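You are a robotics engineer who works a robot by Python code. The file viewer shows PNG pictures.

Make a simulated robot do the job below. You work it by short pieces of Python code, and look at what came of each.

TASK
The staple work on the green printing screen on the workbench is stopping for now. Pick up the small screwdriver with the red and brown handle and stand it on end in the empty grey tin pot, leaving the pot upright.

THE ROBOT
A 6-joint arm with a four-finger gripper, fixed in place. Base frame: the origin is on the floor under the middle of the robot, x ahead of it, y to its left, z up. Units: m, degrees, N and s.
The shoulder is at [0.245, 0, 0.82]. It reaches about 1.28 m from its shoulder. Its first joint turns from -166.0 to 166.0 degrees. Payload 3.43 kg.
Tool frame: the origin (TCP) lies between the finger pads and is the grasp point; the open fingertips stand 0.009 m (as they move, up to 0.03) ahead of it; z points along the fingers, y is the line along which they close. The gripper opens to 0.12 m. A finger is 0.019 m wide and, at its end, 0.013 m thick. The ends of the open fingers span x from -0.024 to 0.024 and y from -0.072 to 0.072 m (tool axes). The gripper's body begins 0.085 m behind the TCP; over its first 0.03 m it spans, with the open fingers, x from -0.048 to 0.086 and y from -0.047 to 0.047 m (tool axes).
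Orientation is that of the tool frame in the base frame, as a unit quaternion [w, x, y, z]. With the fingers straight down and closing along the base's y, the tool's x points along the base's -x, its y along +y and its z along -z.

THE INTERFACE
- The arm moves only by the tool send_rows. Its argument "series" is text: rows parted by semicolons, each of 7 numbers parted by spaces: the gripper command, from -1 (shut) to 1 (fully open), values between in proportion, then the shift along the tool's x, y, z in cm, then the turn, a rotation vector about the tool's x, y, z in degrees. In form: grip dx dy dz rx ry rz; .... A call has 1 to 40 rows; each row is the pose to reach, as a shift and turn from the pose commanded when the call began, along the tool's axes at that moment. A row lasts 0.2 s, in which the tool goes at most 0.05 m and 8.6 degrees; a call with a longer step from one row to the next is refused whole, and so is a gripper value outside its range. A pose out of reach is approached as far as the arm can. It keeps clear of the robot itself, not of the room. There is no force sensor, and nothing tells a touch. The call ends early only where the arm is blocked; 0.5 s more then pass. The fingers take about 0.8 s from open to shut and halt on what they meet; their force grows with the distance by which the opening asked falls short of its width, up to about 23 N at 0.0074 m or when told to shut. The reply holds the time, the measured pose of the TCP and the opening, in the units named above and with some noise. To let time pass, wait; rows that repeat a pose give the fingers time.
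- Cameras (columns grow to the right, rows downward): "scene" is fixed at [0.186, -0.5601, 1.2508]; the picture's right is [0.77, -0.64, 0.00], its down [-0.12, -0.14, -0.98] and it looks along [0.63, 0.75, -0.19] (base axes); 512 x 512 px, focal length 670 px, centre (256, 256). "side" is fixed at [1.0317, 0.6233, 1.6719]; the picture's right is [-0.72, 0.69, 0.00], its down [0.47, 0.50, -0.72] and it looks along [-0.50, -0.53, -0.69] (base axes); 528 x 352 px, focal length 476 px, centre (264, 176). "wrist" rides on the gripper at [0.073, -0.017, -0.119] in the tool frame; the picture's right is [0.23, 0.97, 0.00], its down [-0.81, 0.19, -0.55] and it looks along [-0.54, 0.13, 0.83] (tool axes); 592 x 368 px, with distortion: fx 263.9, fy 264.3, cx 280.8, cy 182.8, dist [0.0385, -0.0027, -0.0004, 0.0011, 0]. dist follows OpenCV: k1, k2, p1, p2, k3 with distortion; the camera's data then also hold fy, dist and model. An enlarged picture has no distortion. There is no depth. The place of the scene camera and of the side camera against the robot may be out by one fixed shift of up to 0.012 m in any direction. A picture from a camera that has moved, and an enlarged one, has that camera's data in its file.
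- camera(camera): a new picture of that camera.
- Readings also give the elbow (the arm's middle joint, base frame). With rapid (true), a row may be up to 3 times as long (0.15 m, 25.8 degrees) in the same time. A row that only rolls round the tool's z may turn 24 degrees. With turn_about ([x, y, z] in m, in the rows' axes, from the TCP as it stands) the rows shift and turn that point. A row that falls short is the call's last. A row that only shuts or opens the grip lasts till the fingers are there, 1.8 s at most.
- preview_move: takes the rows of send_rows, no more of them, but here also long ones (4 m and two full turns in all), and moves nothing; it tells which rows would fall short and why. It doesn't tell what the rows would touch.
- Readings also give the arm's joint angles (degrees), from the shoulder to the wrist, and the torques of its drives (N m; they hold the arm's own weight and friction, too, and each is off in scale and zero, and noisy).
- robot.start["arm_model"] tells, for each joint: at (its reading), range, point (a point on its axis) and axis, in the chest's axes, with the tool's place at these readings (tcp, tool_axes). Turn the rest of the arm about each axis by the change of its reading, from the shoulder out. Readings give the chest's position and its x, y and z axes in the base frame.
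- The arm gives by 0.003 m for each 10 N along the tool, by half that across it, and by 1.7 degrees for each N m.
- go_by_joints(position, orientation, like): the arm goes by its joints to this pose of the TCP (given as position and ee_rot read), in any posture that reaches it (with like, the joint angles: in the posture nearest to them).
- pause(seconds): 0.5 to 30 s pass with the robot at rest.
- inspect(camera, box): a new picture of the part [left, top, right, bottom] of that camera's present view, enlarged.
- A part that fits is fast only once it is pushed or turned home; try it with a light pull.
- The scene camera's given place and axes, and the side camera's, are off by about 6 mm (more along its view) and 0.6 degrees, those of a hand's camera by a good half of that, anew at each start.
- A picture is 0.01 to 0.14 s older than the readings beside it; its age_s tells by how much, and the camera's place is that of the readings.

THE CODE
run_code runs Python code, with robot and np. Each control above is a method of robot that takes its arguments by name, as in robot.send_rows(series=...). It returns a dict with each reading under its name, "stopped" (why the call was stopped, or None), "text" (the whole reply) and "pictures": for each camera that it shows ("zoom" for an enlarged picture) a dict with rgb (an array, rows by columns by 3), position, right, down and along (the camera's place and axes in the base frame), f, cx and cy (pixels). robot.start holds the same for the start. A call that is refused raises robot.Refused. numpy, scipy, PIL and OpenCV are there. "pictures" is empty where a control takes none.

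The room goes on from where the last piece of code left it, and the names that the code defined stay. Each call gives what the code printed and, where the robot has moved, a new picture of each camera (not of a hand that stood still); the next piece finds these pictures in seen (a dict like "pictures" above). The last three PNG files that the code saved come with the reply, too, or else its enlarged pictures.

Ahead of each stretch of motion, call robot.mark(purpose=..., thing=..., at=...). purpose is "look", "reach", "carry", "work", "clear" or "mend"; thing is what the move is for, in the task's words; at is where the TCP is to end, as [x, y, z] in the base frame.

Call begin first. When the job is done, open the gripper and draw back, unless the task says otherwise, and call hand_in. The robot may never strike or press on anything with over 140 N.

Request:
begin()

```text
The code runs in /workdir/runs/start0.
t: 0.0
position: [0.4063, 0.4201, 1.2685]
ee_rot: [-0.001, 0.0, 1.0, 0.0]
opening: 0.1195
joint angles: [-71.5, -5.9, 0.0, 62.8, -0.6, 89.7, 71.5]
joint torques: [-0.13, -14.77, 0.07, -17.76, -0.04, 0.05, -0.02]
elbow: [0.2286, -0.0473, 1.3149]
chest position: [0.2579, -0.0, 0.8169]
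chest axes: [[0.9999, -0.0002, -0.0132], [0.0002, 1.0, 0.0], [0.0132, 0.0, 0.9999]]
at 0 s; pictures: scene, wrist, side
```

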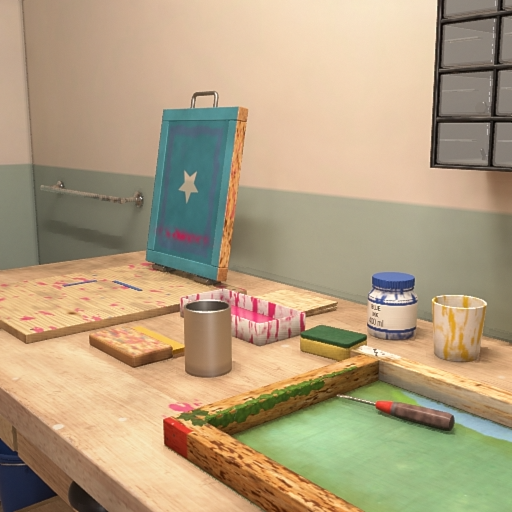

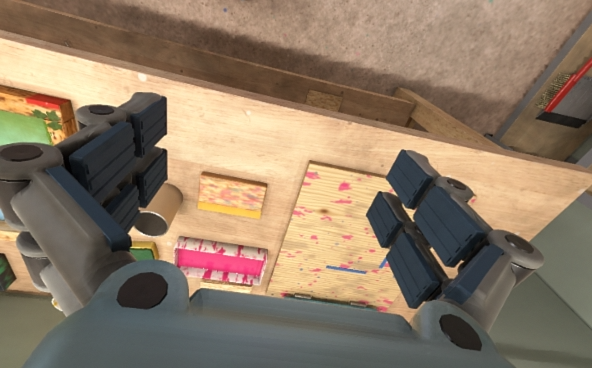

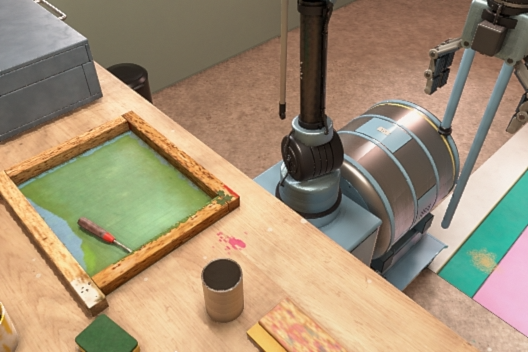

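```python
import numpy as np, cv2
from PIL import Image
print(robot.start.keys())
print(robot.start['text'])
print(robot.start['arm_model'])
for k,p in robot.start['pictures'].items():
    print(k,{a:b for a,b in p.items() if a!='rgb'})
z1=robot.inspect(camera='scene',box=[325,350,475,470])
z2=robot.inspect(camera='side',box=[60,195,150,275])
z3=robot.inspect(camera='scene',box=[160,285,260,385])
for z in (z1,z2,z3):
    print(z['text']); print({a:b for a,b in z['pictures']['zoom'].items() if a!='rgb'}, z['pictures']['zoom']['rgb'].shape)
```

```text
dict_keys(['stopped', 'text', 't', 'position', 'ee_rot', 'opening', 'joint angles', 'joint torques', 'elbow', 'chest position', 'chest axes', 'pictures', 'arm_model'])
t: 0.0
position: [0.4063, 0.4201, 1.2685]
ee_rot: [-0.001, 0.0, 1.0, 0.0]
opening: 0.1195
joint angles: [-71.5, -5.9, 0.0, 62.8, -0.6, 89.7, 71.5]
joint torques: [-0.13, -14.77, 0.07, -17.76, -0.04, 0.05, -0.02]
elbow: [0.2286, -0.0473, 1.3149]
chest position: [0.2579, -0.0, 0.8169]
chest axes: [[0.9999, -0.0002, -0.0132], [0.0002, 1.0, 0.0], [0.0132, 0.0, 0.9999]]
{'at': [-71.51, -5.92, 0.0, 62.82, -0.64, 89.67, 71.52], 'range': [[-164.0, 164.0], [-52.0, 84.0], [0.0, 0.0], [28.0, 167.0], [-164.0, 164.0], [-115.0, 115.0], [-172.0, 172.0]], 'point': [[-0.0088, 0.0, -0.1566], [-0.0109, 0.0, 0.0034], [-0.0177, -0.0147, 0.152], [-0.0337, -0.0488, 0.4987], [0.0882, 0.3239, 0.7021], [0.1199, 0.4187, 0.7025], [0.1216, 0.4189, 0.6376]], 'axis': [[0.0132, 0.0, -0.9999], [0.0, 0.0, 0.0], [0.0, 0.0, 0.0], [0.0, 0.0, 0.0], [0.3171, 0.9484, 0.0042], [-0.9481, 0.3171, -0.0237], [0.0257, 0.002, -0.9997]], 'slides': [False, False, False, False, False, False, False], 'tcp': [0.1262, 0.4192, 0.4596], 'tool_axes': [[-0.9997, 0.0001, -0.0257], [0.0, 1.0, 0.002], [0.0257, 0.002,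 -0.9997]]}
scene {'position': array([ 0.186 , -0.5601,  1.2508]), 'right': array([ 0.7669, -0.6418,  0.    ]), 'down': array([-0.1197, -0.143 , -0.9825]), 'along': array([ 0.6305,  0.7534, -0.1865]), 'f': 669.7, 'cx': 256.0, 'cy': 256.0, 'age_s': 0.037}
wrist {'position': array([0.3327, 0.4004, 1.3858]), 'right': array([-0.2299,  0.9732,  0.0025]), 'down': array([0.8118, 0.1903, 0.552 ]), 'along': array([ 0.5368,  0.129 , -0.8338]), 'f': 263.9, 'cx': 280.8, 'cy': 182.8, 'fy': 264.3, 'dist': array([ 0.0385, -0.0027, -0.0004,  0.0011,  0.    ]), 'model': 'radial', 'age_s': 0.044}
side {'position': array([1.0317, 0.6233, 1.6719]), 'right': array([-0.725 ,  0.6888,  0.    ]), 'down': array([ 0.4748,  0.4998, -0.7244]), 'along': array([-0.499 , -0.5252, -0.6894]), 'f': 475.5, 'cx': 264.0, 'cy': 176.0, 'age_s': 0.039}
3.41 times; it has an f, cx and cy of its own
{'position': array([ 0.186 , -0.5601,  1.2508]), 'right': array([ 0.7669, -0.6418,  0.    ]), 'down': array([-0.1197, -0.143 , -0.9825]), 'along': array([ 0.6305,  0.7534, -0.1865]), 'f': 2285.9, 'cx': -235.5, 'cy': -269.7, 'age_s': 0.037} (512, 512, 3)
4.40 times; it has an f, cx and cy of its own
{'position': array([1.0317, 0.6233, 1.6719]), 'right': array([-0.725 ,  0.6888,  0.    ]), 'down': array([ 0.4748,  0.4998, -0.7244]), 'along': array([-0.499 , -0.5252, -0.6894]), 'f': 2092.2, 'cx': 963.6, 'cy': -83.6, 'age_s': 0.039} (352, 528, 3)
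5.12 times; it has an f, cx and cy of its own
{'position': array([ 0.186 , -0.5601,  1.2508]), 'right': array([ 0.7669, -0.6418,  0.    ]), 'down': array([-0.1197, -0.143 , -0.9825]), 'along': array([ 0.6305,  0.7534, -0.1865]), 'f': 3428.8, 'cx': 491.5, 'cy': -148.5, 'age_s': 0.037} (512, 512, 3)
at 0 s; pictures: 002_zoom.png, 003_zoom.png, 004_zoom.png
```

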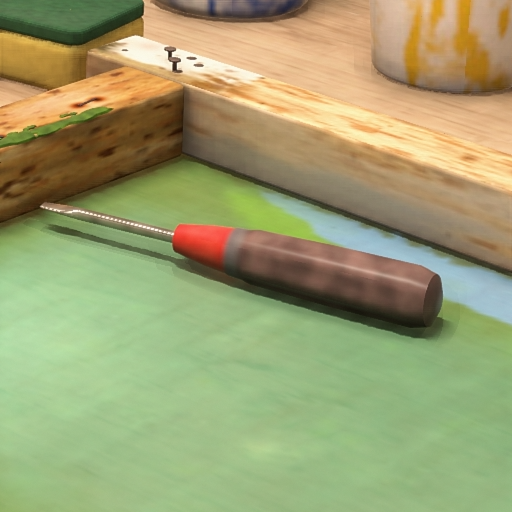

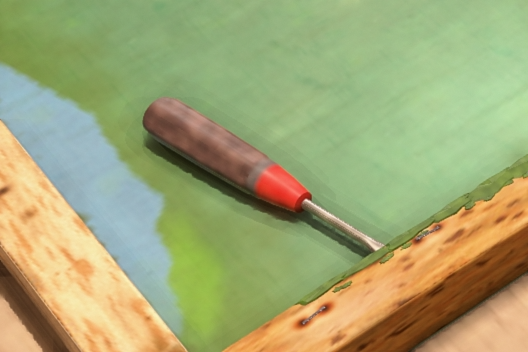

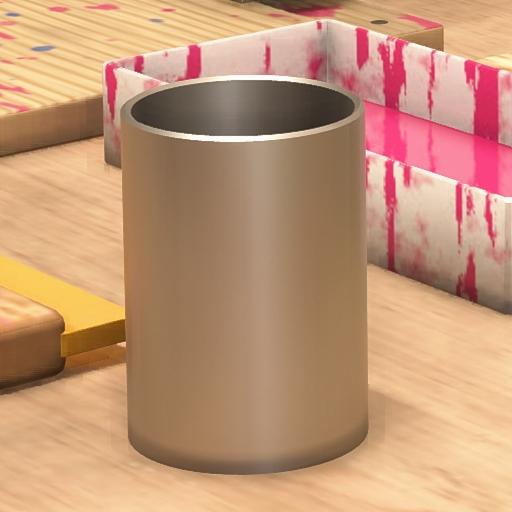

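```python
z4=robot.inspect(camera='side',box=[175,245,275,335])
z5=robot.inspect(camera='side',box=[0,90,260,330])
z6=robot.inspect(camera='wrist',box=[110,160,220,260])
for z in (z4,z5,z6):
    print(z['text']); print({a:b for a,b in z['pictures']['zoom'].items() if a!='rgb'}, z['pictures']['zoom']['rgb'].shape)
```

```text
3.91 times; it has an f, cx and cy of its own
{'position': array([1.0317, 0.6233, 1.6719]), 'right': array([-0.725 ,  0.6888,  0.    ]), 'down': array([ 0.4748,  0.4998, -0.7244]), 'along': array([-0.499 , -0.5252, -0.6894]), 'f': 1859.8, 'cx': 416.5, 'cy': -269.9, 'age_s': 0.039} (352, 528, 3)
1.47 times; it has an f, cx and cy of its own
{'position': array([1.0317, 0.6233, 1.6719]), 'right': array([-0.725 ,  0.6888,  0.    ]), 'down': array([ 0.4748,  0.4998, -0.7244]), 'along': array([-0.499 , -0.5252, -0.6894]), 'f': 697.4, 'cx': 387.2, 'cy': 126.1, 'age_s': 0.039} (352, 528, 3)
3.75 times; it has an f, cx and cy of its own
{'position': array([0.3327, 0.4004, 1.3858]), 'right': array([-0.2299,  0.9732,  0.0025]), 'down': array([0.8118, 0.1903, 0.552 ]), 'along': array([ 0.5368,  0.129 , -0.8338]), 'f': 990.6, 'cx': 725.7, 'cy': 85.1, 'age_s': 0.044} (373, 592, 3)
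at 0 s; pictures: 005_zoom.png, 006_zoom.png, 007_zoom.png
```

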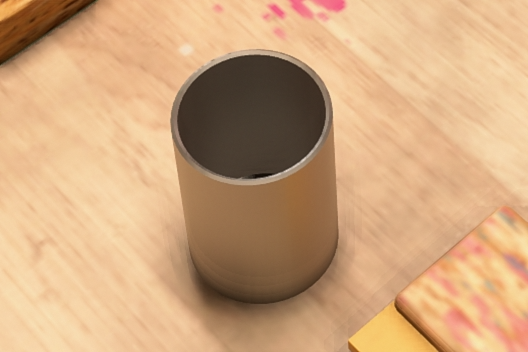

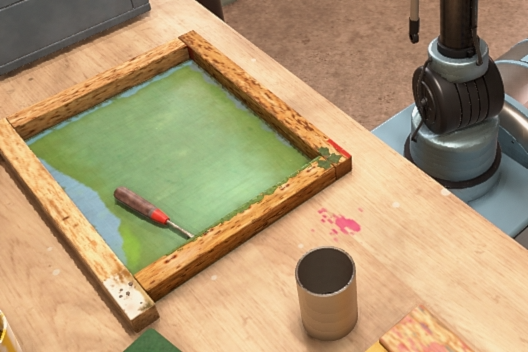

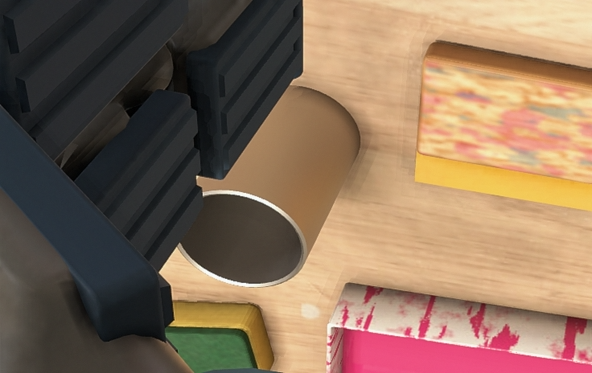

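```python
def ray(p,u,v):
    if 'dist' in p and p.get('dist') is not None and np.any(p['dist']):
        K=np.array([[p['f'],0,p['cx']],[0,p.get('fy',p['f']),p['cy']],[0,0,1]])
        x,y=cv2.undistortPoints(np.array([[[u,v]]],float),K,np.array(p['dist'],float))[0,0]
    else:
        x=(u-p['cx'])/p['f']; y=(v-p['cy'])/p.get('fy',p['f'])
    d=np.array(p['along'])+x*np.array(p['right'])+y*np.array(p['down'])
    return np.array(p['position']),d/np.linalg.norm(d)
def tri(*obs):
    A=np.zeros((3,3));b=np.zeros(3);R=[]
    for p,u,v in obs:
        o,d=ray(p,u,v);M=np.eye(3)-np.outer(d,d);A+=M;b+=M@o;R.append((o,M))
    x=np.linalg.solve(A,b)
    return x.round(4),[round(float(np.linalg.norm(M@(x-o))),4) for o,M in R]
def onz(p,u,v,z):
    o,d=ray(p,u,v);return (o+d*(z-o[2])/d[2]).round(4)
def proj(p,X):
    X=np.atleast_2d(X)-p['position']
    c=np.stack([X@p['right'],X@p['down'],X@p['along']],1)
    K=np.array([[p['f'],0,p['cx']],[0,p.get('fy',p['f']),p['cy']],[0,0,1]])
    d=np.array(p['dist'],float) if 'dist' in p else np.zeros(5)
    return cv2.projectPoints(c,np.zeros(3),np.zeros(3),K,d)[0][:,0]
Z=lambda z:z['pictures']['zoom']
s1,d1,s3,d4,d5,w6=Z(z1),Z(z2),Z(z3),Z(z4),Z(z5),Z(z6)
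print('butt',tri((s1,432,299),(d1,152,113)))
print('red front',tri((s1,176,238),(d1,304,202)))
print('red back',tri((s1,232,250),(d1,262,181)))
print('blade widen',tri((s1,68,210),(d1,372,244)))
print('pot top',tri((s3,243,108),(d4,252,117),(w6,240,238)))
print('pot top',tri((s3,243,108),(d4,252,117)))
print('pot top',tri((s3,243,108),(w6,240,238)))
print('pot top',tri((d4,252,117),(w6,240,238)))
print('pot bottom',tri((s3,248,437),(d4,263,241)))
sc=robot.start['pictures']['scene'];sd=robot.start['pictures']['side'];wr=robot.start['pictures']['wrist']
print('frame corner top',tri((sc,164,419),(d5,351,156)))
print('frame corner bot',tri((sc,165,444),(d5,351,171)))
print('inner corner top',tri((s1,183,85),(d5,134,274)))
print('nail',tri((s1,176,60),(d5,125,291)))
```

```text
butt (array([ 0.8549, -0.1317,  0.9027]), [0.0018, 0.0018])
red front (array([ 0.8298, -0.0355,  0.9004]), [0.0011, 0.0011])
red back (array([ 0.8371, -0.0579,  0.9016]), [0.0024, 0.0024])
blade widen (array([0.8193, 0.0087, 0.9006]), [0.0021, 0.0021])
pot top (array([0.7532, 0.2296, 0.9857]), [0.0047, 0.0037, 0.005])
pot top (array([0.757 , 0.2327, 0.9893]), [0.002, 0.002])
pot top (array([0.7491, 0.2293, 0.9881]), [0.0039, 0.0039])
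pot top (array([0.7543, 0.2262, 0.9783]), [0.0009, 0.0009])
pot bottom (array([0.7573, 0.2322, 0.8878]), [0.0024, 0.0024])
frame corner top (array([0.5709, 0.0624, 0.9217]), [0.0018, 0.0018])
frame corner bot (array([0.5721, 0.0628, 0.8901]), [0.0023, 0.0023])
inner corner top (array([0.9114, 0.0307, 0.9245]), [0.0008, 0.0008])
nail (array([0.9313, 0.0492, 0.927 ]), [0.0025, 0.0025])
at 0 s; pictures: none, as the robot has not moved
```

```python
from scipy.spatial.transform import Rotation as Rot, Slerp
def q2R(q): return Rot.from_quat([q[1],q[2],q[3],q[0]]).as_matrix()
def R2q(R):
    q=Rot.from_matrix(R).as_quat(); return [q[3],q[0],q[1],q[2]]
P0=np.array(robot.start['position']);R0=q2R(robot.start['ee_rot'])
def rows(P,R,poses):
    out=[]
    for g,p,r in poses:
        d=R.T@(np.array(p)-P)*100; rv=np.degrees(Rot.from_matrix(R.T@r).as_rotvec())
        out.append(' '.join(f'{x:.3f}' for x in [g,*d,*rv]))
    return '; '.join(out)
butt=np.array([0.8549,-0.1317,0.9027]);bl=np.array([0.8193,0.0087,0.9006])
a=(bl-butt);a[2]=0;a/=np.linalg.norm(a);print(a)
print('tip',onz(s1,41,206,0.9005), 'butt',onz(s1,433,299,0.9027))
def frame(x,z):
    z=np.array(z,float);z/=np.linalg.norm(z);x=np.array(x,float);x=x-z*(x@z);x/=np.linalg.norm(x)
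    return np.stack([x,np.cross(z,x),z],1)
dn=np.array([0,0,-1.])
for name,sg in (('A',1),('B',-1)):
    Rg=frame(sg*a,dn); G=butt+0.025*a+np.array([0,0,0.02])
    for az in (-76,-55):
        b=np.radians(18);h=np.array([np.cos(np.radians(az)),np.sin(np.radians(az)),0])
        Rp=frame(sg*dn,h*np.cos(b)+dn*np.sin(b))
        r=robot.preview_move(series=rows(P0,R0,[(0,G+[0,0,0.1],Rg),(0,G,Rg),(0,G+[0,0,0.12],Rg),(0,[0.755,0.23,1.16],Rp),(0,[0.755,0.23,1.02],Rp)]))
        print(name,az,r['text'])
z7=robot.inspect(camera='side',box=[408,0,528,140])
```

```text
[-0.24578322  0.96932482  0.        ]
tip [0.8117 0.0187 0.9005] butt [ 0.8524 -0.1319  0.9027]
A -76 would fall short: row 4, 5 (row 4: joint 5 at its end (1 is at the shoulder); short by 0.026 m and 5.0 degrees; no clear posture reaches the last pose from here; it does with the tool turned by [15.0, 4.0, 0.0] degrees about the base axes)
A -55 every row is in reach
B -76 would fall short: row 4, 5 (row 4: joint 5 at its end (1 is at the shoulder); short by 0.033 m and 7.0 degrees; no clear posture reaches the last pose from here; it does with the tool turned by [1.0, -5.0, 14.0] degrees about the base axes)
B -55 every row is in reach
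at 0 s; pictures: scene, wrist, side, 012_zoom.png
```

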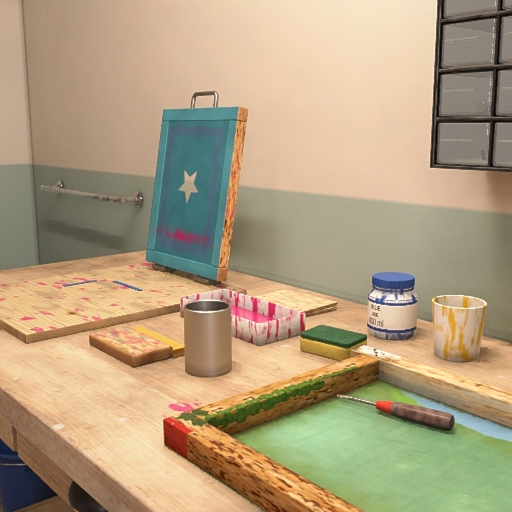

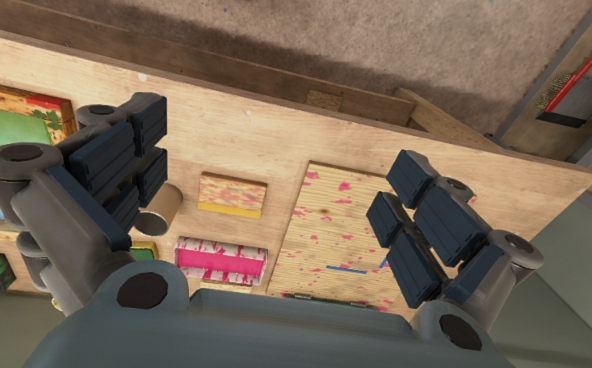

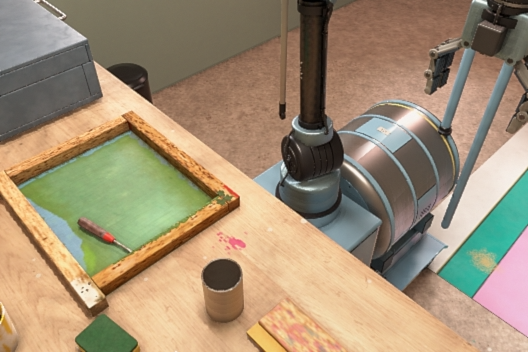

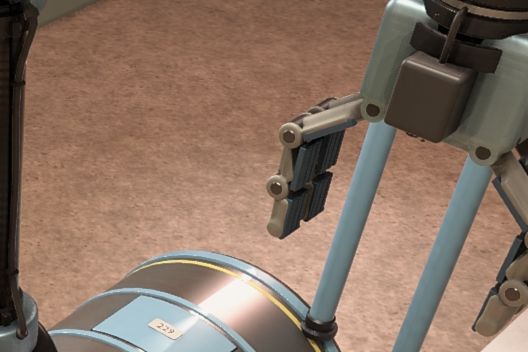

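```python
for name,sg in (('A',1),('B',-1)):
    Rg=frame(sg*a,dn); G=butt+0.025*a+np.array([0,0,0.02])
    for bb in (8,18):
      for az in (-65,-55,-45,-35,-20,0,24,50,70,90,104):
        b=np.radians(bb);h=np.array([np.cos(np.radians(az)),np.sin(np.radians(az)),0])
        Rp=frame(sg*dn,h*np.cos(b)+dn*np.sin(b))
        try:
            r=robot.preview_move(series=rows(P0,R0,[(0,G+[0,0,0.1],Rg),(0,G,Rg),(0,G+[0,0,0.12],Rg),(0,[0.755,0.23,1.16],Rp),(0,[0.755,0.23,1.02],Rp),(0,np.array([0.755,0.23,1.06])-0.1*h,Rp)]))
            print(name,bb,az,r['text'][:150])
        except robot.Refused as e: print(name,bb,az,'ref',e)
```

```text
A 8 -65 would fall short: row 6 (row 6: joint 5 at its end (1 is at the shoulder); short by 0.071 m and 0.0 degrees; no clear posture reaches the last pose fr
A 8 -55 every row is in reach
A 8 -45 every row is in reach
A 8 -35 every row is in reach
A 8 -20 every row is in reach
A 8 0 every row is in reach
A 8 24 every row is in reach
A 8 50 every row is in reach
A 8 70 every row is in reach
A 8 90 every row is in reach
A 8 104 every row is in reach
A 18 -65 would fall short: row 6 (row 6: joint 5 at its end (1 is at the shoulder); short by 0.039 m and 1.0 degrees; no clear posture reaches the last pose fr
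A 18 -55 every row is in reach
A 18 -45 every row is in reach
A 18 -35 every row is in reach
A 18 -20 every row is in reach
A 18 0 every row is in reach
A 18 24 every row is in reach
A 18 50 every row is in reach
A 18 70 every row is in reach
A 18 90 every row is in reach
A 18 104 every row is in reach
B 8 -65 would fall short: row 6 (row 6: joint 5 at its end (1 is at the shoulder); short by 0.072 m and 0.0 degrees; no clear posture reaches the last pose fr
B 8 -55 every row is in reach
B 8 -45 every row is in reach
B 8 -35 every row is in reach
B 8 -20 every row is in reach
B 8 0 every row is in reach
B 8 24 every row is in reach
B 8 50 every row is in reach
B 8 70 would fall short: row 4 (row 4: joint 5 at its end (1 is at the shoulder); short by 0.234 m and 137.0 degrees; another posture of the arm reaches the 
B 8 90 would fall short: row 4 (row 4: joint 5 at its end (1 is at the shoulder); short by 0.246 m and 133.0 degrees; another posture of the arm reaches the 
B 8 104 would fall short: row 4, 5, 6 (row 4: joint 5 at its end (1 is at the shoulder); short by 0.246 m and 126.0 degrees; another posture of the arm reache
B 18 -65 would fall short: row 6 (row 6: joint 5 at its end (1 is at the shoulder); short by 0.039 m and 1.0 degrees; no clear posture reaches the last pose fr
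B 18 -55 every row is in reach
B 18 -45 every row is in reach
B 18 -35 every row is in reach
B 18 -20 every row is in reach
B 18 0 every row is in reach
B 18 24 would fall short: row 4, 5, 6 (row 4: joint 6 at its end (1 is at the shoulder); short by 0.003 m and 2.0 degrees; no clear posture reaches the last p
B 18 50 every row is in reach
B 18 70 would fall short: row 4 (row 4: joint 5 at its end (1 is at the shoulder); short by 0.185 m and 109.0 degrees; another posture of the arm reaches the 
B 18 90 would fall short: row 4 (row 4: joint 5 at its end (1 is at the shoulder); short by 0.223 m and 121.0 degrees; another posture of the arm reaches the 
B 18 104 would fall short: row 4 (row 4: joint 5 at its end (1 is at the shoulder); short by 0.229 m and 117.0 degrees; another posture of the arm reaches the
at 0 s; pictures: scene, wrist, side
```

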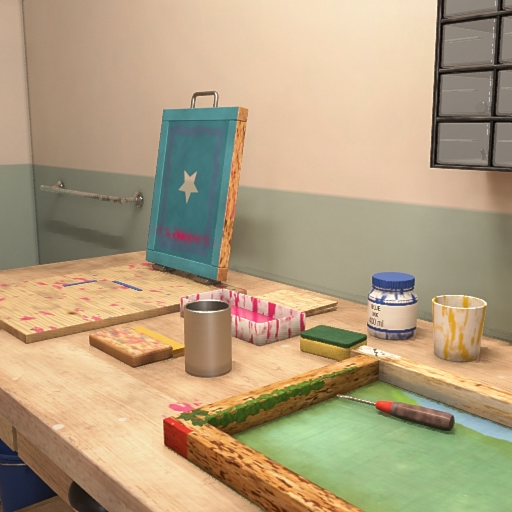

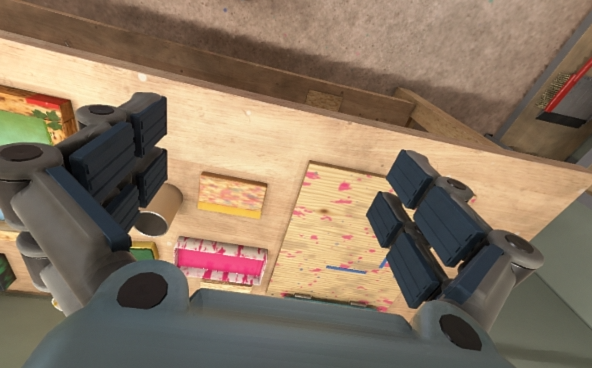

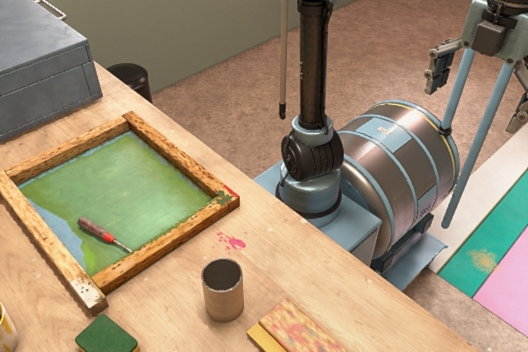

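```python
from scipy.optimize import least_squares
am=robot.start['arm_model']
C=np.array(robot.start['chest axes']).T; Cp=np.array(robot.start['chest position'])
idx=[0,1,3,4,5,6]
pts=[Cp+C@np.array(am['point'][i]) for i in idx]
axs=[C@np.array(am['axis'][i]) for i in idx]
t=np.radians(71.51);axs[1]=axs[2]=np.array([-np.sin(t),np.cos(t),0])
q0=np.array(am['at'])[idx]; rng=np.array(am['range'])[idx]
T0p=Cp+C@np.array(am['tcp']); T0R=C@np.array(am['tool_axes']).T
print(T0p,T0R.round(3))
def fk(q,allp=False):
    R=np.eye(3);tt=np.zeros(3);L=[]
    for p,ax,d in zip(pts,axs,np.radians(q-q0)):
        L.append(R@p+tt)
        Ri=Rot.from_rotvec(ax/np.linalg.norm(ax)*d).as_matrix()
        tt=tt+R@(p-Ri@p);R=R@Ri
    if allp: return L
    return R@T0p+tt,R@T0R
def ik(p,R,qi):
    def f(q):
        pp,RR=fk(q);return np.r_[pp-p,0.2*Rot.from_matrix(RR@R.T).as_rotvec()]
    return least_squares(f,qi).x
def interp(p0,r0,p1,r1,n):
    s=Slerp([0,1],Rot.from_matrix([r0,r1]))
    return [(p0+(p1-p0)*u,s(u).as_matrix()) for u in np.linspace(0,1,n+1)[1:]]
np.set_printoptions(suppress=True,linewidth=150)
Rg=frame(-a,dn)
for az in (-50,-40,-25):
    b=np.radians(18);h=np.array([np.cos(np.radians(az)),np.sin(np.radians(az)),0])
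    Rp=frame(-dn,h*np.cos(b)+dn*np.sin(b))
    W=[(P0,R0),(G+[0,0,.1],Rg),(G,Rg),(G+[0,0,.1],Rg),(np.array([0.755,0.23,1.15]),Rp),(np.array([0.755,0.23,1.02]),Rp),(np.array([0.755,0.23,1.08])-0.1*h,Rp)]
    q=q0.copy();print('az',az)
    for (p0,r0),(p1,r1) in zip(W,W[1:]):
        for k,(p,r) in enumerate(interp(p0,r0,p1,r1,8)):
            q=ik(p,r,q)
        print(q.round(0),fk(q,True)[4].round(3),fk(q,True)[2].round(3))
```

```text
[0.39023794 0.41917476 1.2747882 ] [[-1.     0.     0.013]
 [ 0.     1.     0.002]
 [-0.013  0.002 -1.   ]]
az -50
[  10.    9.   75.    0.   63. -114.] [ 0.849 -0.107  1.266] [ 0.326 -0.014  1.312]
[  10.   11.   83.    0.   52. -114.] [ 0.849 -0.107  1.166] [ 0.344 -0.017  1.309]
[  10.    9.   75.    0.   63. -114.] [ 0.849 -0.107  1.266] [ 0.326 -0.014  1.312]
[-49.   2.  87. -70.  87. -57.] [0.606 0.407 1.225] [0.259 0.014 1.318]
[-49.   7.  97. -71.  83. -43.] [0.606 0.407 1.095] [0.285 0.043 1.315]
[-59.   7.  90. -64.  92. -47.] [0.542 0.484 1.155] [0.278 0.05  1.315]
az -40
[  10.    9.   75.    0.   63. -114.] [ 0.849 -0.107  1.266] [ 0.326 -0.014  1.312]
[  10.   11.   83.    0.   52. -114.] [ 0.849 -0.107  1.166] [ 0.344 -0.017  1.309]
[  10.    9.   75.    0.   63. -114.] [ 0.849 -0.107  1.266] [ 0.326 -0.014  1.312]
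[-49.  -2.  92. -75.  80. -59.] [0.578 0.378 1.225] [ 0.233 -0.016  1.318]
[-49.   2. 102. -78.  76. -45.] [0.578 0.378 1.095] [0.26  0.014 1.318]
[-60.   0.  97. -70.  86. -49.] [0.501 0.443 1.155] [0.249 0.003 1.319]
az -25
[  10.    9.   75.    0.   63. -114.] [ 0.849 -0.107  1.266] [ 0.326 -0.014  1.312]
[  10.   11.   83.    0.   52. -114.] [ 0.849 -0.107  1.166] [ 0.344 -0.017  1.309]
[  10.    9.   75.    0.   63. -114.] [ 0.849 -0.107  1.266] [ 0.326 -0.014  1.312]
[-48. -10.  98. -83.  66. -63.] [0.546 0.328 1.225] [ 0.192 -0.061  1.312]
[-48.  -5. 108. -90.  65. -46.] [0.546 0.328 1.095] [ 0.219 -0.03   1.317]
[-61. -10. 106. -78.  75. -53.] [0.455 0.37  1.155] [ 0.205 -0.074  1.311]
at 0 s; pictures: none, as the robot has not moved
```

```python
print('frame inner right', onz(d5,134,274,0.9245), onz(d5,8,121,0.9245), onz(s1,511,190,0.9245))
cmdP,cmdR=P0.copy(),R0.copy()
def ease(u): return u*u*(3-2*u)
def bez(P,u):
    P=[np.array(p,float) for p in P]
    while len(P)>1: P=[p*(1-u)+q*u for p,q in zip(P,P[1:])]
    return P[0]
def check(poses,P,R):
    m=0;mr=0
    for g,p,r in poses:
        m=max(m,np.linalg.norm(p-P));mr=max(mr,np.degrees(Rot.from_matrix(R.T@r).magnitude()));P,R=p,r
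    return round(m,4),round(mr,2)
def go(poses):
    global cmdP,cmdR
    r=robot.send_rows(series=rows(cmdP,cmdR,poses))
    cmdP,cmdR=np.array(poses[-1][1]),poses[-1][2]
    print(r['text']); print('stopped',r['stopped'],'cmd',cmdP.round(4),np.round(R2q(cmdR),4))
    return r
gc=lambda w: w/0.06-1
butt=np.array([0.8535,-0.1318,0.9027])
Rg=frame(-a,dn)
H=butt+0.022*a; H[2]=0.99
n=24; sl=Slerp([0,1],Rot.from_matrix([R0,Rg]))
poses=[]
for k in range(1,n+1):
    u=ease(k/n)
    poses.append((1+(gc(0.052)-1)*ease(min(1,k/(n-4))),bez([P0,[0.62,0.2,1.25],H+[0,0,0.13],H],u),sl(min(1,ease(min(1,k/(n-2))))).as_matrix()))
print(check(poses,P0,R0)); print(robot.preview_move(series=rows(P0,R0,poses))['text'])
if check(poses,P0,R0)[0]<0.05 and check(poses,P0,R0)[1]<8.6:
    robot.mark(purpose='reach',thing='small screwdriver with the red and brown handle',at=H.tolist())
    r=go(poses)
```

```text
frame inner right [0.9119 0.0299 0.9245] [ 0.9134 -0.3637  0.9245] [ 0.914  -0.1225  0.9245]
(np.float64(0.0566), np.float64(7.09))
every row is in reach
at 0 s; pictures: scene, wrist, side
```

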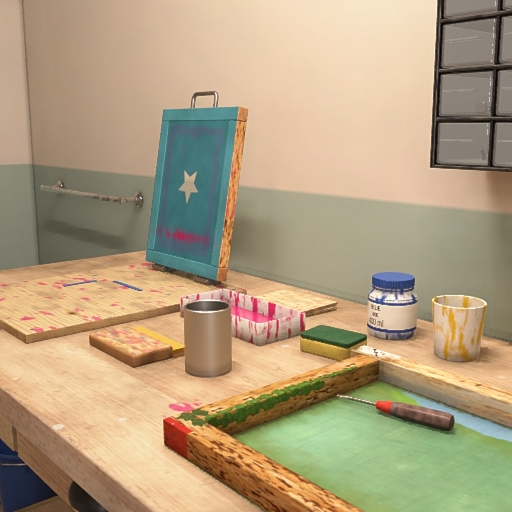

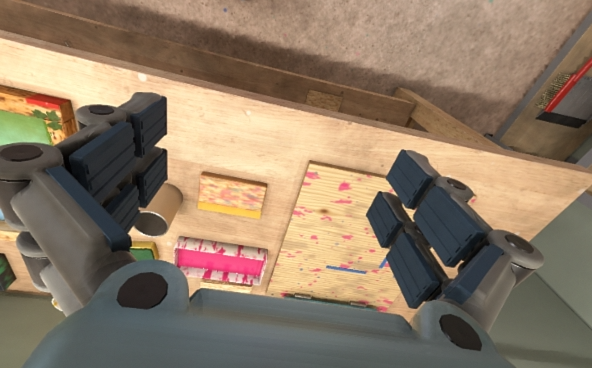

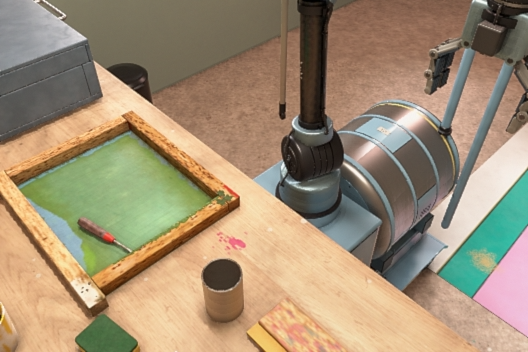

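```python
n=29
poses=[]
for k in range(1,n+1):
    u=ease(k/n)
    poses.append((1+(gc(0.052)-1)*ease(min(1,k/(n-4))),bez([P0,[0.62,0.2,1.25],H+[0,0,0.13],H],u),sl(min(1,ease(min(1,k/(n-2))))).as_matrix()))
print(check(poses,P0,R0))
assert check(poses,P0,R0)[0]<0.05
robot.mark(purpose='reach',thing='small screwdriver with the red and brown handle',at=H.tolist())
r=go(poses)
```

```text
(np.float64(0.0469), np.float64(5.79))
t: 7.0
position: [0.8458, -0.1098, 0.9921]
ee_rot: [-0.001, 0.789, -0.615, -0.001]
opening: 0.0521
joint angles: [10.8, 6.8, 0.0, 99.0, 0.3, 89.3, -114.8]
joint torques: [-0.01, -24.51, 0.49, -19.91, -0.02, 0.11, 0.05]
elbow: [0.2994, -0.0105, 1.3167]
joints allow a turn about the tool's z of: [280.0, -50.0]
chest position: [0.2576, -0.0, 0.8168]
chest axes: [[0.9999, -0.0001, -0.0133], [0.0001, 1.0, 0.0], [0.0133, 0.0, 0.9999]]
stopped None cmd [ 0.8481 -0.1105  0.99  ] [ 0.      0.7892 -0.6141 -0.    ]
at 7 s; pictures: scene, wrist, side
```

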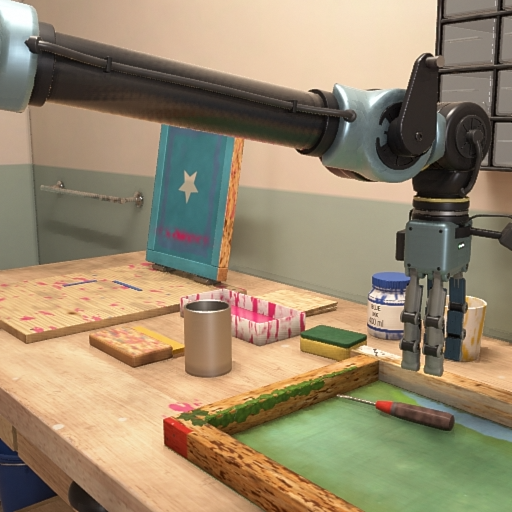

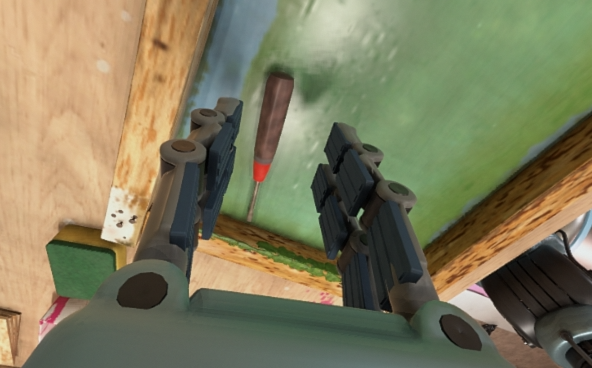

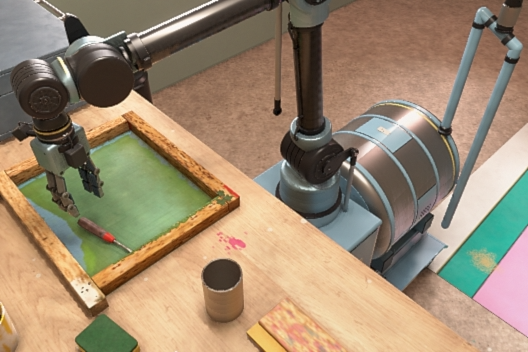

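```python
hov=dict(seen); hovP=np.array(r['position']); hovR=q2R(r['ee_rot'])
za=robot.inspect(camera='scene',box=[370,320,490,440])
zb=robot.inspect(camera='side',box=[25,160,145,260])
zc=robot.inspect(camera='wrist',box=[170,50,400,250])
sa,db,wc=Z(za),Z(zb),Z(zc)
for p in (sa,db,wc): print({a_:b for a_,b in p.items() if a_!='rgb'})
print(za.get('position'))
```

```text
{'position': array([ 0.186 , -0.5601,  1.2508]), 'right': array([ 0.7669, -0.6418,  0.    ]), 'down': array([-0.1197, -0.143 , -0.9825]), 'along': array([ 0.6305,  0.7534, -0.1865]), 'f': 2857.3, 'cx': -486.4, 'cy': -273.1, 'age_s': 0.053}
{'position': array([1.0317, 0.6233, 1.6719]), 'right': array([-0.725 ,  0.6888,  0.    ]), 'down': array([ 0.4748,  0.4998, -0.7244]), 'along': array([-0.499 , -0.5252, -0.6894]), 'f': 1673.8, 'cx': 894.1, 'cy': 56.3, 'age_s': 0.055}
{'position': array([ 0.8802, -0.1786,  1.1082]), 'right': array([-0.8882, -0.4594, -0.0006]), 'down': array([-0.3825,  0.7388,  0.5548]), 'along': array([-0.2545,  0.4929, -0.8319]), 'f': 496.9, 'cx': 288.5, 'cy': 247.0, 'age_s': 0.026}
None
at 7 s; pictures: 063_zoom.png, 064_zoom.png, 065_zoom.png
```

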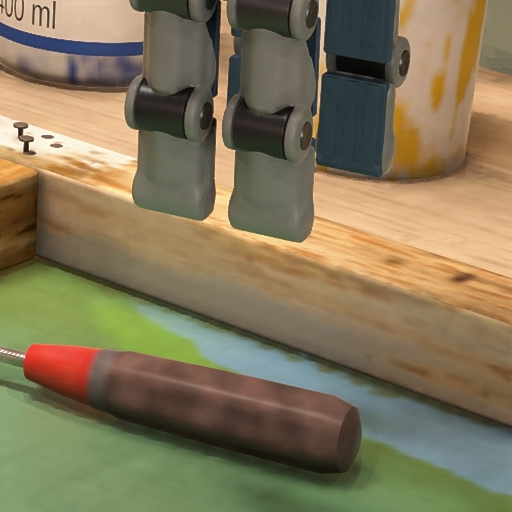

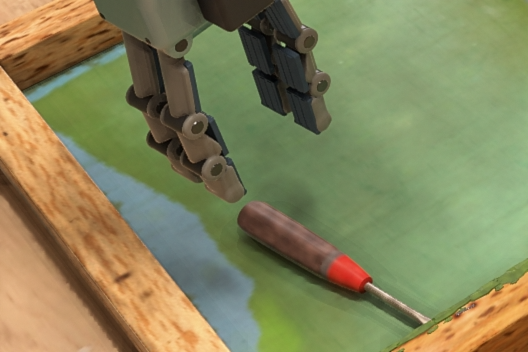

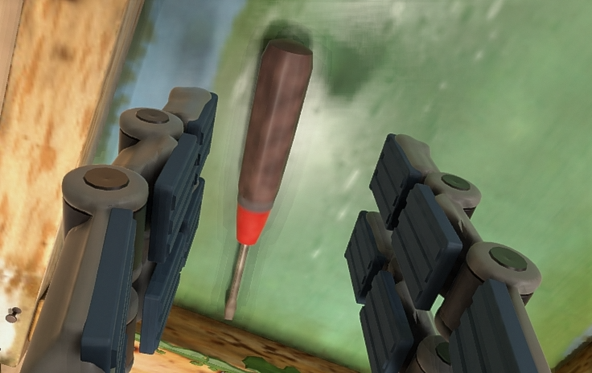

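```python
def up(p,s=2):
    return cv2.resize(p['rgb'],None,fx=s,fy=s,interpolation=cv2.INTER_CUBIC).copy()
for name,p in (('sa',sa),('db',db),('wc',wc)):
    im=up(p)
    for e,col in ((0.02,(255,255,0)),(0.03,(255,0,255))):
        X=np.array([[x,y,e] for x in (-.024,-.005,.005,.024) for y in (-.026,.026)])@hovR.T+hovP
        for u,v in proj(p,X): cv2.circle(im,(int(u*2),int(v*2)),3,col,-1)
    for X in ([0.8535,-0.1318,0.9027],[0.8298,-0.0355,0.9004],[0.8371,-0.0579,0.9016],[0.8117,0.0187,0.9005]):
        u,v=proj(p,np.array(X))[0]; cv2.circle(im,(int(u*2),int(v*2)),3,(0,255,255),-1)
    Image.fromarray(im).save(name+'.png')
```

```text
at 7 s; pictures: sa.png, db.png, wc.png
```

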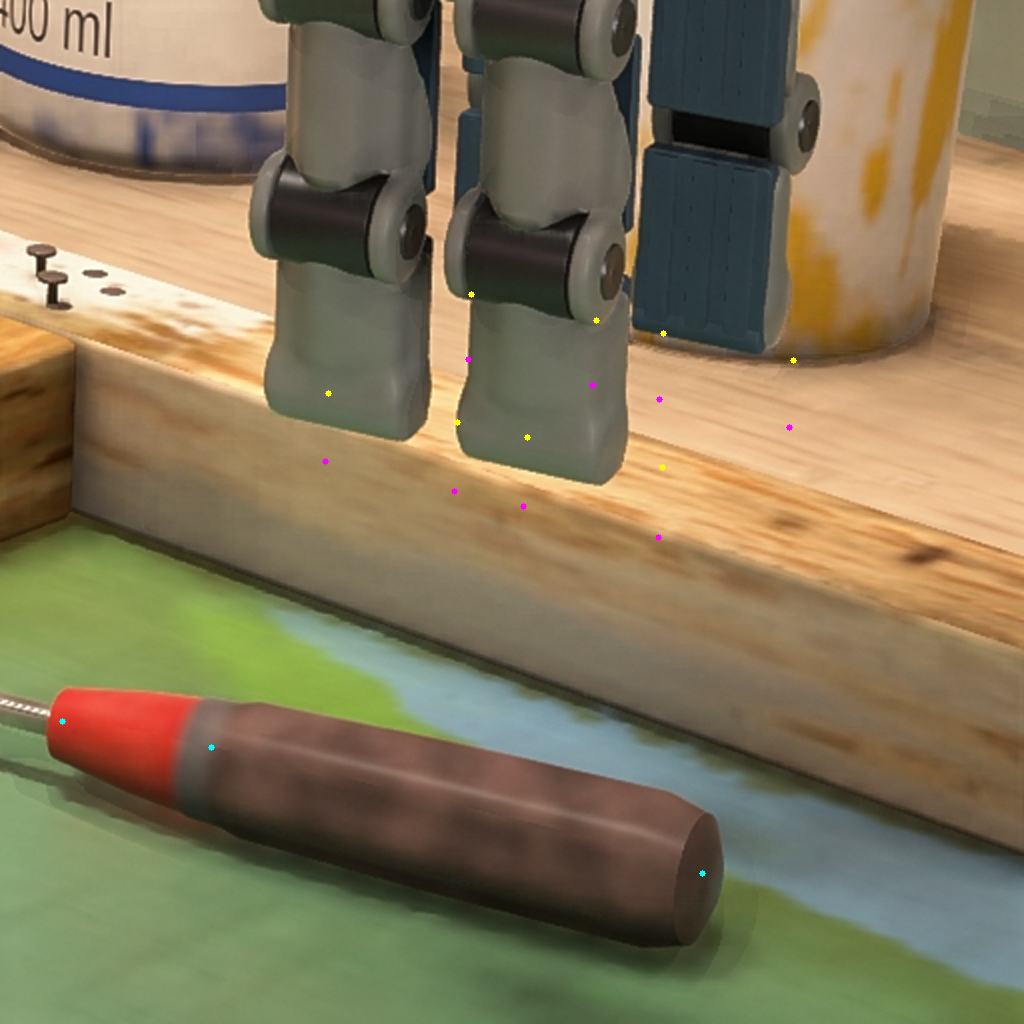

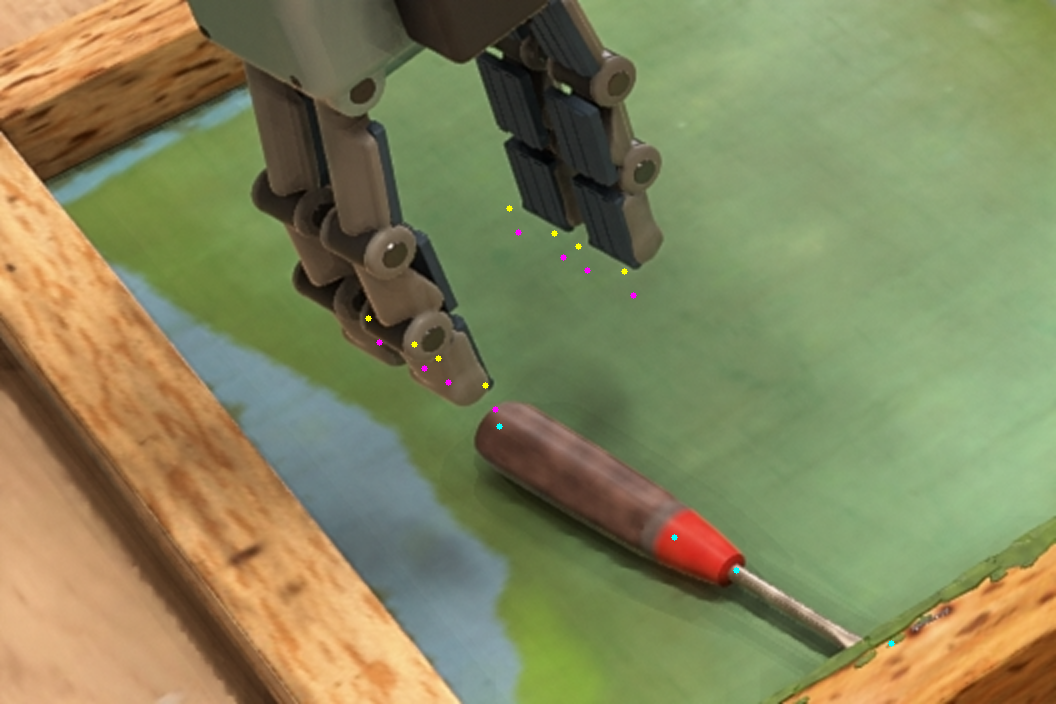

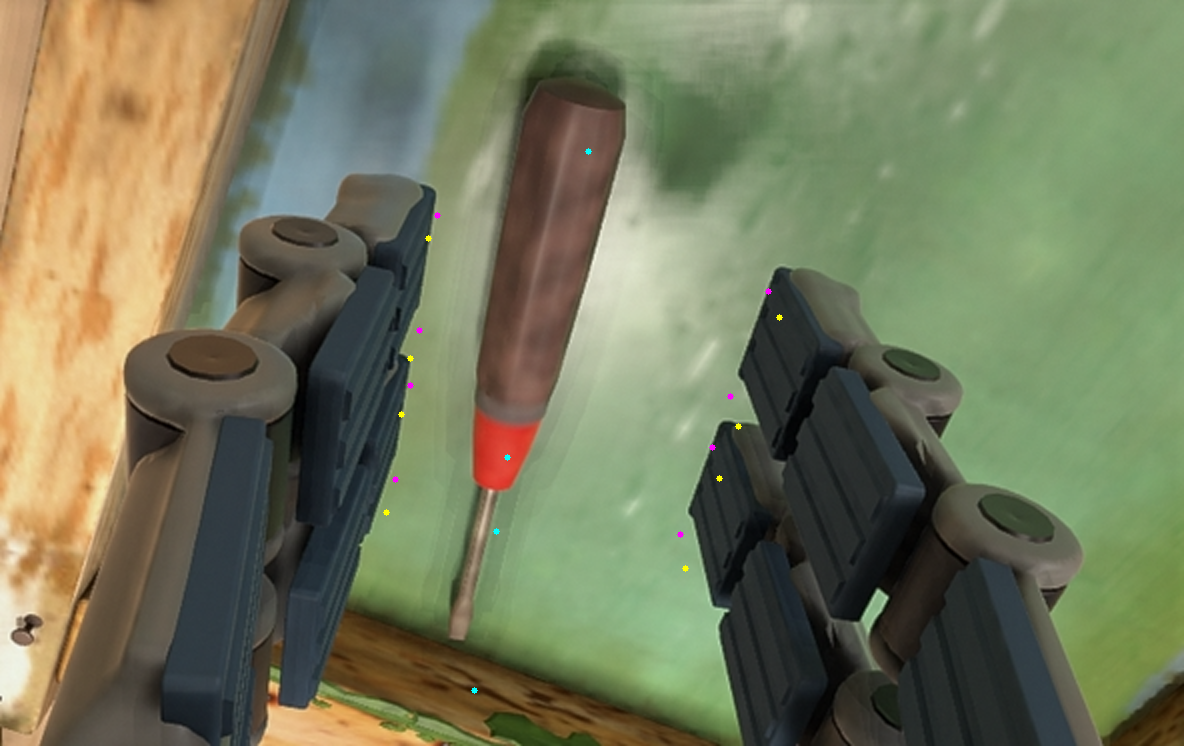

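```python
def pert(p,d,toolR=None):
    q=dict(p); dt=d[:3]; rv=d[3:6]
    if toolR is not None: dt=toolR@dt; rv=toolR@rv
    Rr=Rot.from_rotvec(rv).as_matrix()
    q['position']=np.array(p['position'])+dt
    for k in ('right','down','along'): q[k]=Rr@np.array(p[k])
    return q
# (camera name, picture, toolR, point name or tool coords, u, v, sigma px)
OB=[]
def add(cam,p,tR,pt,u,v,s): OB.append((cam,p,tR,pt,u,v,s))
F=lambda x,y:('F',x,y,hovP,hovR)
for pt,u,v in ((F(.024,.026),780,268),(F(.005,.026),739,373),(F(-.005,.026),722,422),(F(-.024,.026),689,511),(F(.024,-.026),436,188),(F(-.005,-.026),409,357)): add('w',wc,hovR,pt,u/2,v/2,2)
for pt,u,v in ((F(.005,-.026),634,331),(F(.024,-.026),765,353),(F(.024,.037),606,486),(F(-.005,.037),406,441)): add('s',sa,None,pt,u/2,v/2,2.5)
for pt,u,v in ((F(-.024,.026),634,267),(F(-.005,.026),589,243),(F(.005,.026),567,229),(F(.024,.026),524,205),(F(-.024,-.026),492,385)): add('d',db,None,pt,u/2,v/2,1.5)
add('s',sa,None,'butt',699/2,879/2,1.5); add('w',wc,hovR,'butt',582/2,94/2,2); add('d',db,None,'butt',500/2,428/2,4)
add('s',sa,None,'rf',58/2,722/2,2); add('w',wc,hovR,'rf',491/2,484/2,2); add('d',db,None,'rf',735/2,570/2,1.5)
add('s',s1,None,'tip',41,206,2); add('w',wc,hovR,'tip',457/2,638/2,1.5)
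add('s',sa,None,'nail',52/2,277/2,1.5); add('w',wc,hovR,'nail',30/2,626/2,3)
add('s',s3,None,'pot',243,108,1.5); add('d',d4,None,'pot',252,117,1.5); add('w',w6,R0,'pot',240,238,2)
add('s',s3,None,'potb',248,437,3); add('d',d4,None,'potb',263,241,3)
add('s',sa,None,'ic',75/2,342/2,2); add('d',d5,None,'ic',134,274,1.5)
add('s',sa,None,'icb',73/2,512/2,2)
add('s',sc,None,'fc',164,419,1); add('d',d5,None,'fc',351,156,1.5)
names={'butt':[0.8535,-0.1318,0.9027],'rf':[0.8298,-0.0355,0.9004],'tip':[0.8117,0.0187,0.9005],'nail':[0.93,0.05,0.93],'pot':[0.755,0.23,0.988],'potb':[0.755,0.23,0.888],'ic':[0.911,0.03,0.924],'icb':[0.911,0.03,0.89],'fc':[0.571,0.062,0.922]}
def BA(verbose=True):
    keys=list(names)
    x0=np.r_[np.zeros(21),0.022,np.concatenate([names[k] for k in keys])]
    def unpack(x):
        return {'s':x[0:6]+np.r_[x[18:21],0,0,0],'d':x[6:12]+np.r_[x[18:21],0,0,0],'w':x[12:18]},x[21],{k:x[22+3*i:25+3*i] for i,k in enumerate(keys)}
    def res(x):
        cams,e,P=unpack(x);o=[]
        for cam,p,tR,pt,u,v,s in OB:
            X=P[pt] if isinstance(pt,str) else pt[3]+pt[4]@np.array([pt[1],pt[2],e])
            o+=list((proj(pert(p,cams[cam],tR),X)[0]-[u,v])/s)
        o+=list((P['pot']-P['potb'])[:2]/0.0005)+list((P['ic']-P['icb'])[:2]/0.0005)+[(P['ic'][2]-P['fc'][2])/0.001,(P['butt'][2]-P['tip'][2])/0.002,(P['butt'][2]-P['rf'][2])/0.001]
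        sg=np.r_[[.004]*3,[.007]*3,[.004]*3,[.007]*3,[.0025]*3,[.005]*3,[.006]*3]
        return np.r_[o,x[:21]/sg]
    s=least_squares(res,x0,x_scale=0.01)
    cams,e,P=unpack(s.x); cov=np.linalg.inv(s.jac.T@s.jac); sdv=np.sqrt(np.diag(cov))
    print('cost',s.cost,'e',e,sdv[21])
    for k,v in cams.items(): print(k,(v[:3]*1000).round(1),np.degrees(v[3:]).round(2))
    for i,k in enumerate(keys): print(k,P[k].round(4),sdv[22+3*i:25+3*i].round(4))
    if verbose:
        for ob,rr in zip(OB,s.fun[:2*len(OB)].reshape(-1,2)): print(ob[0],ob[3] if isinstance(ob[3],str) else ob[3][1:3],rr.round(1))
    return cams,e,P
cams,e,PT=BA()
print('tip height',hovP[2]-e, 'above butt axis', hovP[2]-e-PT['butt'][2])
```

```text
cost 14.80988501032882 e 0.028277963369070274 0.0026200869923511372
s [ 1.   2.7 -5.8] [-0.06  0.25 -0.42]
d [ 0.5 -0.3 -5. ] [0.15 0.02 0.24]
w [-4.3 -0.3 -0.8] [-0.16 -0.26 -0.22]
butt [ 0.8569 -0.1334  0.8919] [0.0007 0.0006 0.0028]
rf [ 0.8326 -0.0373  0.8913] [0.0007 0.0007 0.0028]
tip [0.8182 0.0186 0.89  ] [0.0009 0.0011 0.0029]
nail [0.9233 0.04   0.9206] [0.0017 0.0017 0.0031]
pot [0.7597 0.2302 0.9808] [0.0014 0.0013 0.003 ]
potb [0.7597 0.2302 0.8793] [0.0015 0.0013 0.0032]
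ic [0.9146 0.0275 0.9145] [0.0015 0.0013 0.0029]
icb [0.9147 0.0274 0.8843] [0.0016 0.0014 0.003 ]
fc [0.573  0.0612 0.9145] [0.0021 0.0025 0.0029]
w (0.024, 0.026) [-0.5 -1.1]
w (0.005, 0.026) [-0.2 -0.1]
w (-0.005, 0.026) [-0.8  0.6]
w (-0.024, 0.026) [-0.7  0.9]
w (0.024, -0.026) [ 1. -1.]
w (-0.005, -0.026) [0.7 0.6]
s (0.005, -0.026) [ 0.3 -0.8]
s (0.024, -0.026) [0.1 0.1]
s (0.024, 0.037) [0.  0.1]
s (-0.005, 0.037) [-1.3  0. ]
d (-0.024, 0.026) [0.5 0.6]
d (-0.005, 0.026) [0.1 0.1]
d (0.005, 0.026) [-0.6  0.4]
d (0.024, 0.026) [-1.3  0.2]
d (-0.024, -0.026) [ 1.5 -1.1]
s butt [0.1 0.5]
w butt [-0.3  0.3]
d butt [-0.1  0.3]
s rf [-0.2 -0.5]
w rf [ 0.4 -0.3]
d rf [-0.2  0. ]
s tip [ 0.4 -0.1]
w tip [0.1 0.5]
s nail [0.3 0.4]
w nail [-0.2  1.4]
s pot [-0.  -0.1]
d pot [-0.3 -0.1]
w pot [ 0.4 -0.3]
s potb [0.2 0. ]
d potb [ 0.4 -0.2]
s ic [0.3 0.1]
d ic [-0.4 -0.1]
s icb [-0.4 -0. ]
s fc [ 0.4 -0. ]
d fc [ 0.7 -0.2]
tip height 0.9638220366309297 above butt axis 0.07196127411020581
at 7 s; pictures: none, as the robot has not moved
```

```python
butt=PT['butt'].copy(); a=PT['tip']-butt; a[2]=0; a/=np.linalg.norm(a)
Rg=frame(-a,dn)
G=butt+0.022*a+np.array([0.001,-0.0003,0]); G[2]=0.916
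n=7; sl=Slerp([0,1],Rot.from_matrix([cmdR,Rg]))
poses=[(gc(0.052-0.006*k/n),bez([cmdP,[G[0],G[1],0.965],[G[0],G[1],0.94],G],ease(k/n)),sl(k/n).as_matrix()) for k in range(1,n+1)]
robot.mark(purpose='reach',thing='small screwdriver with the red and brown handle',at=G.tolist())
r=go(poses)
ze=robot.inspect(camera='scene',box=[380,360,480,460])
zf=robot.inspect(camera='wrist',box=[170,50,400,280])
zg=robot.inspect(camera='side',box=[40,180,140,260])
```

```text
t: 9.3
position: [0.8509, -0.1128, 0.9164]
ee_rot: [0.001, 0.788, -0.615, 0.0]
opening: 0.0459
joint angles: [10.7, 9.5, 0.0, 108.5, 0.0, 89.2, -114.8]
joint torques: [0.64, -25.44, 0.24, -18.91, -0.02, 0.05, -0.02]
elbow: [0.3266, -0.0151, 1.3092]
joints allow a turn about the tool's z of: [280.0, -50.0]
chest position: [0.2576, -0.0, 0.8168]
chest axes: [[0.9999, -0.0001, -0.0133], [0.0001, 1.0, 0.0], [0.0133, 0.0, 0.9999]]
stopped None cmd [ 0.8525 -0.1124  0.916 ] [ 0.      0.7895 -0.6137  0.    ]
at 9 s; pictures: scene, wrist, side, 067_zoom.png, 068_zoom.png, 069_zoom.png
```

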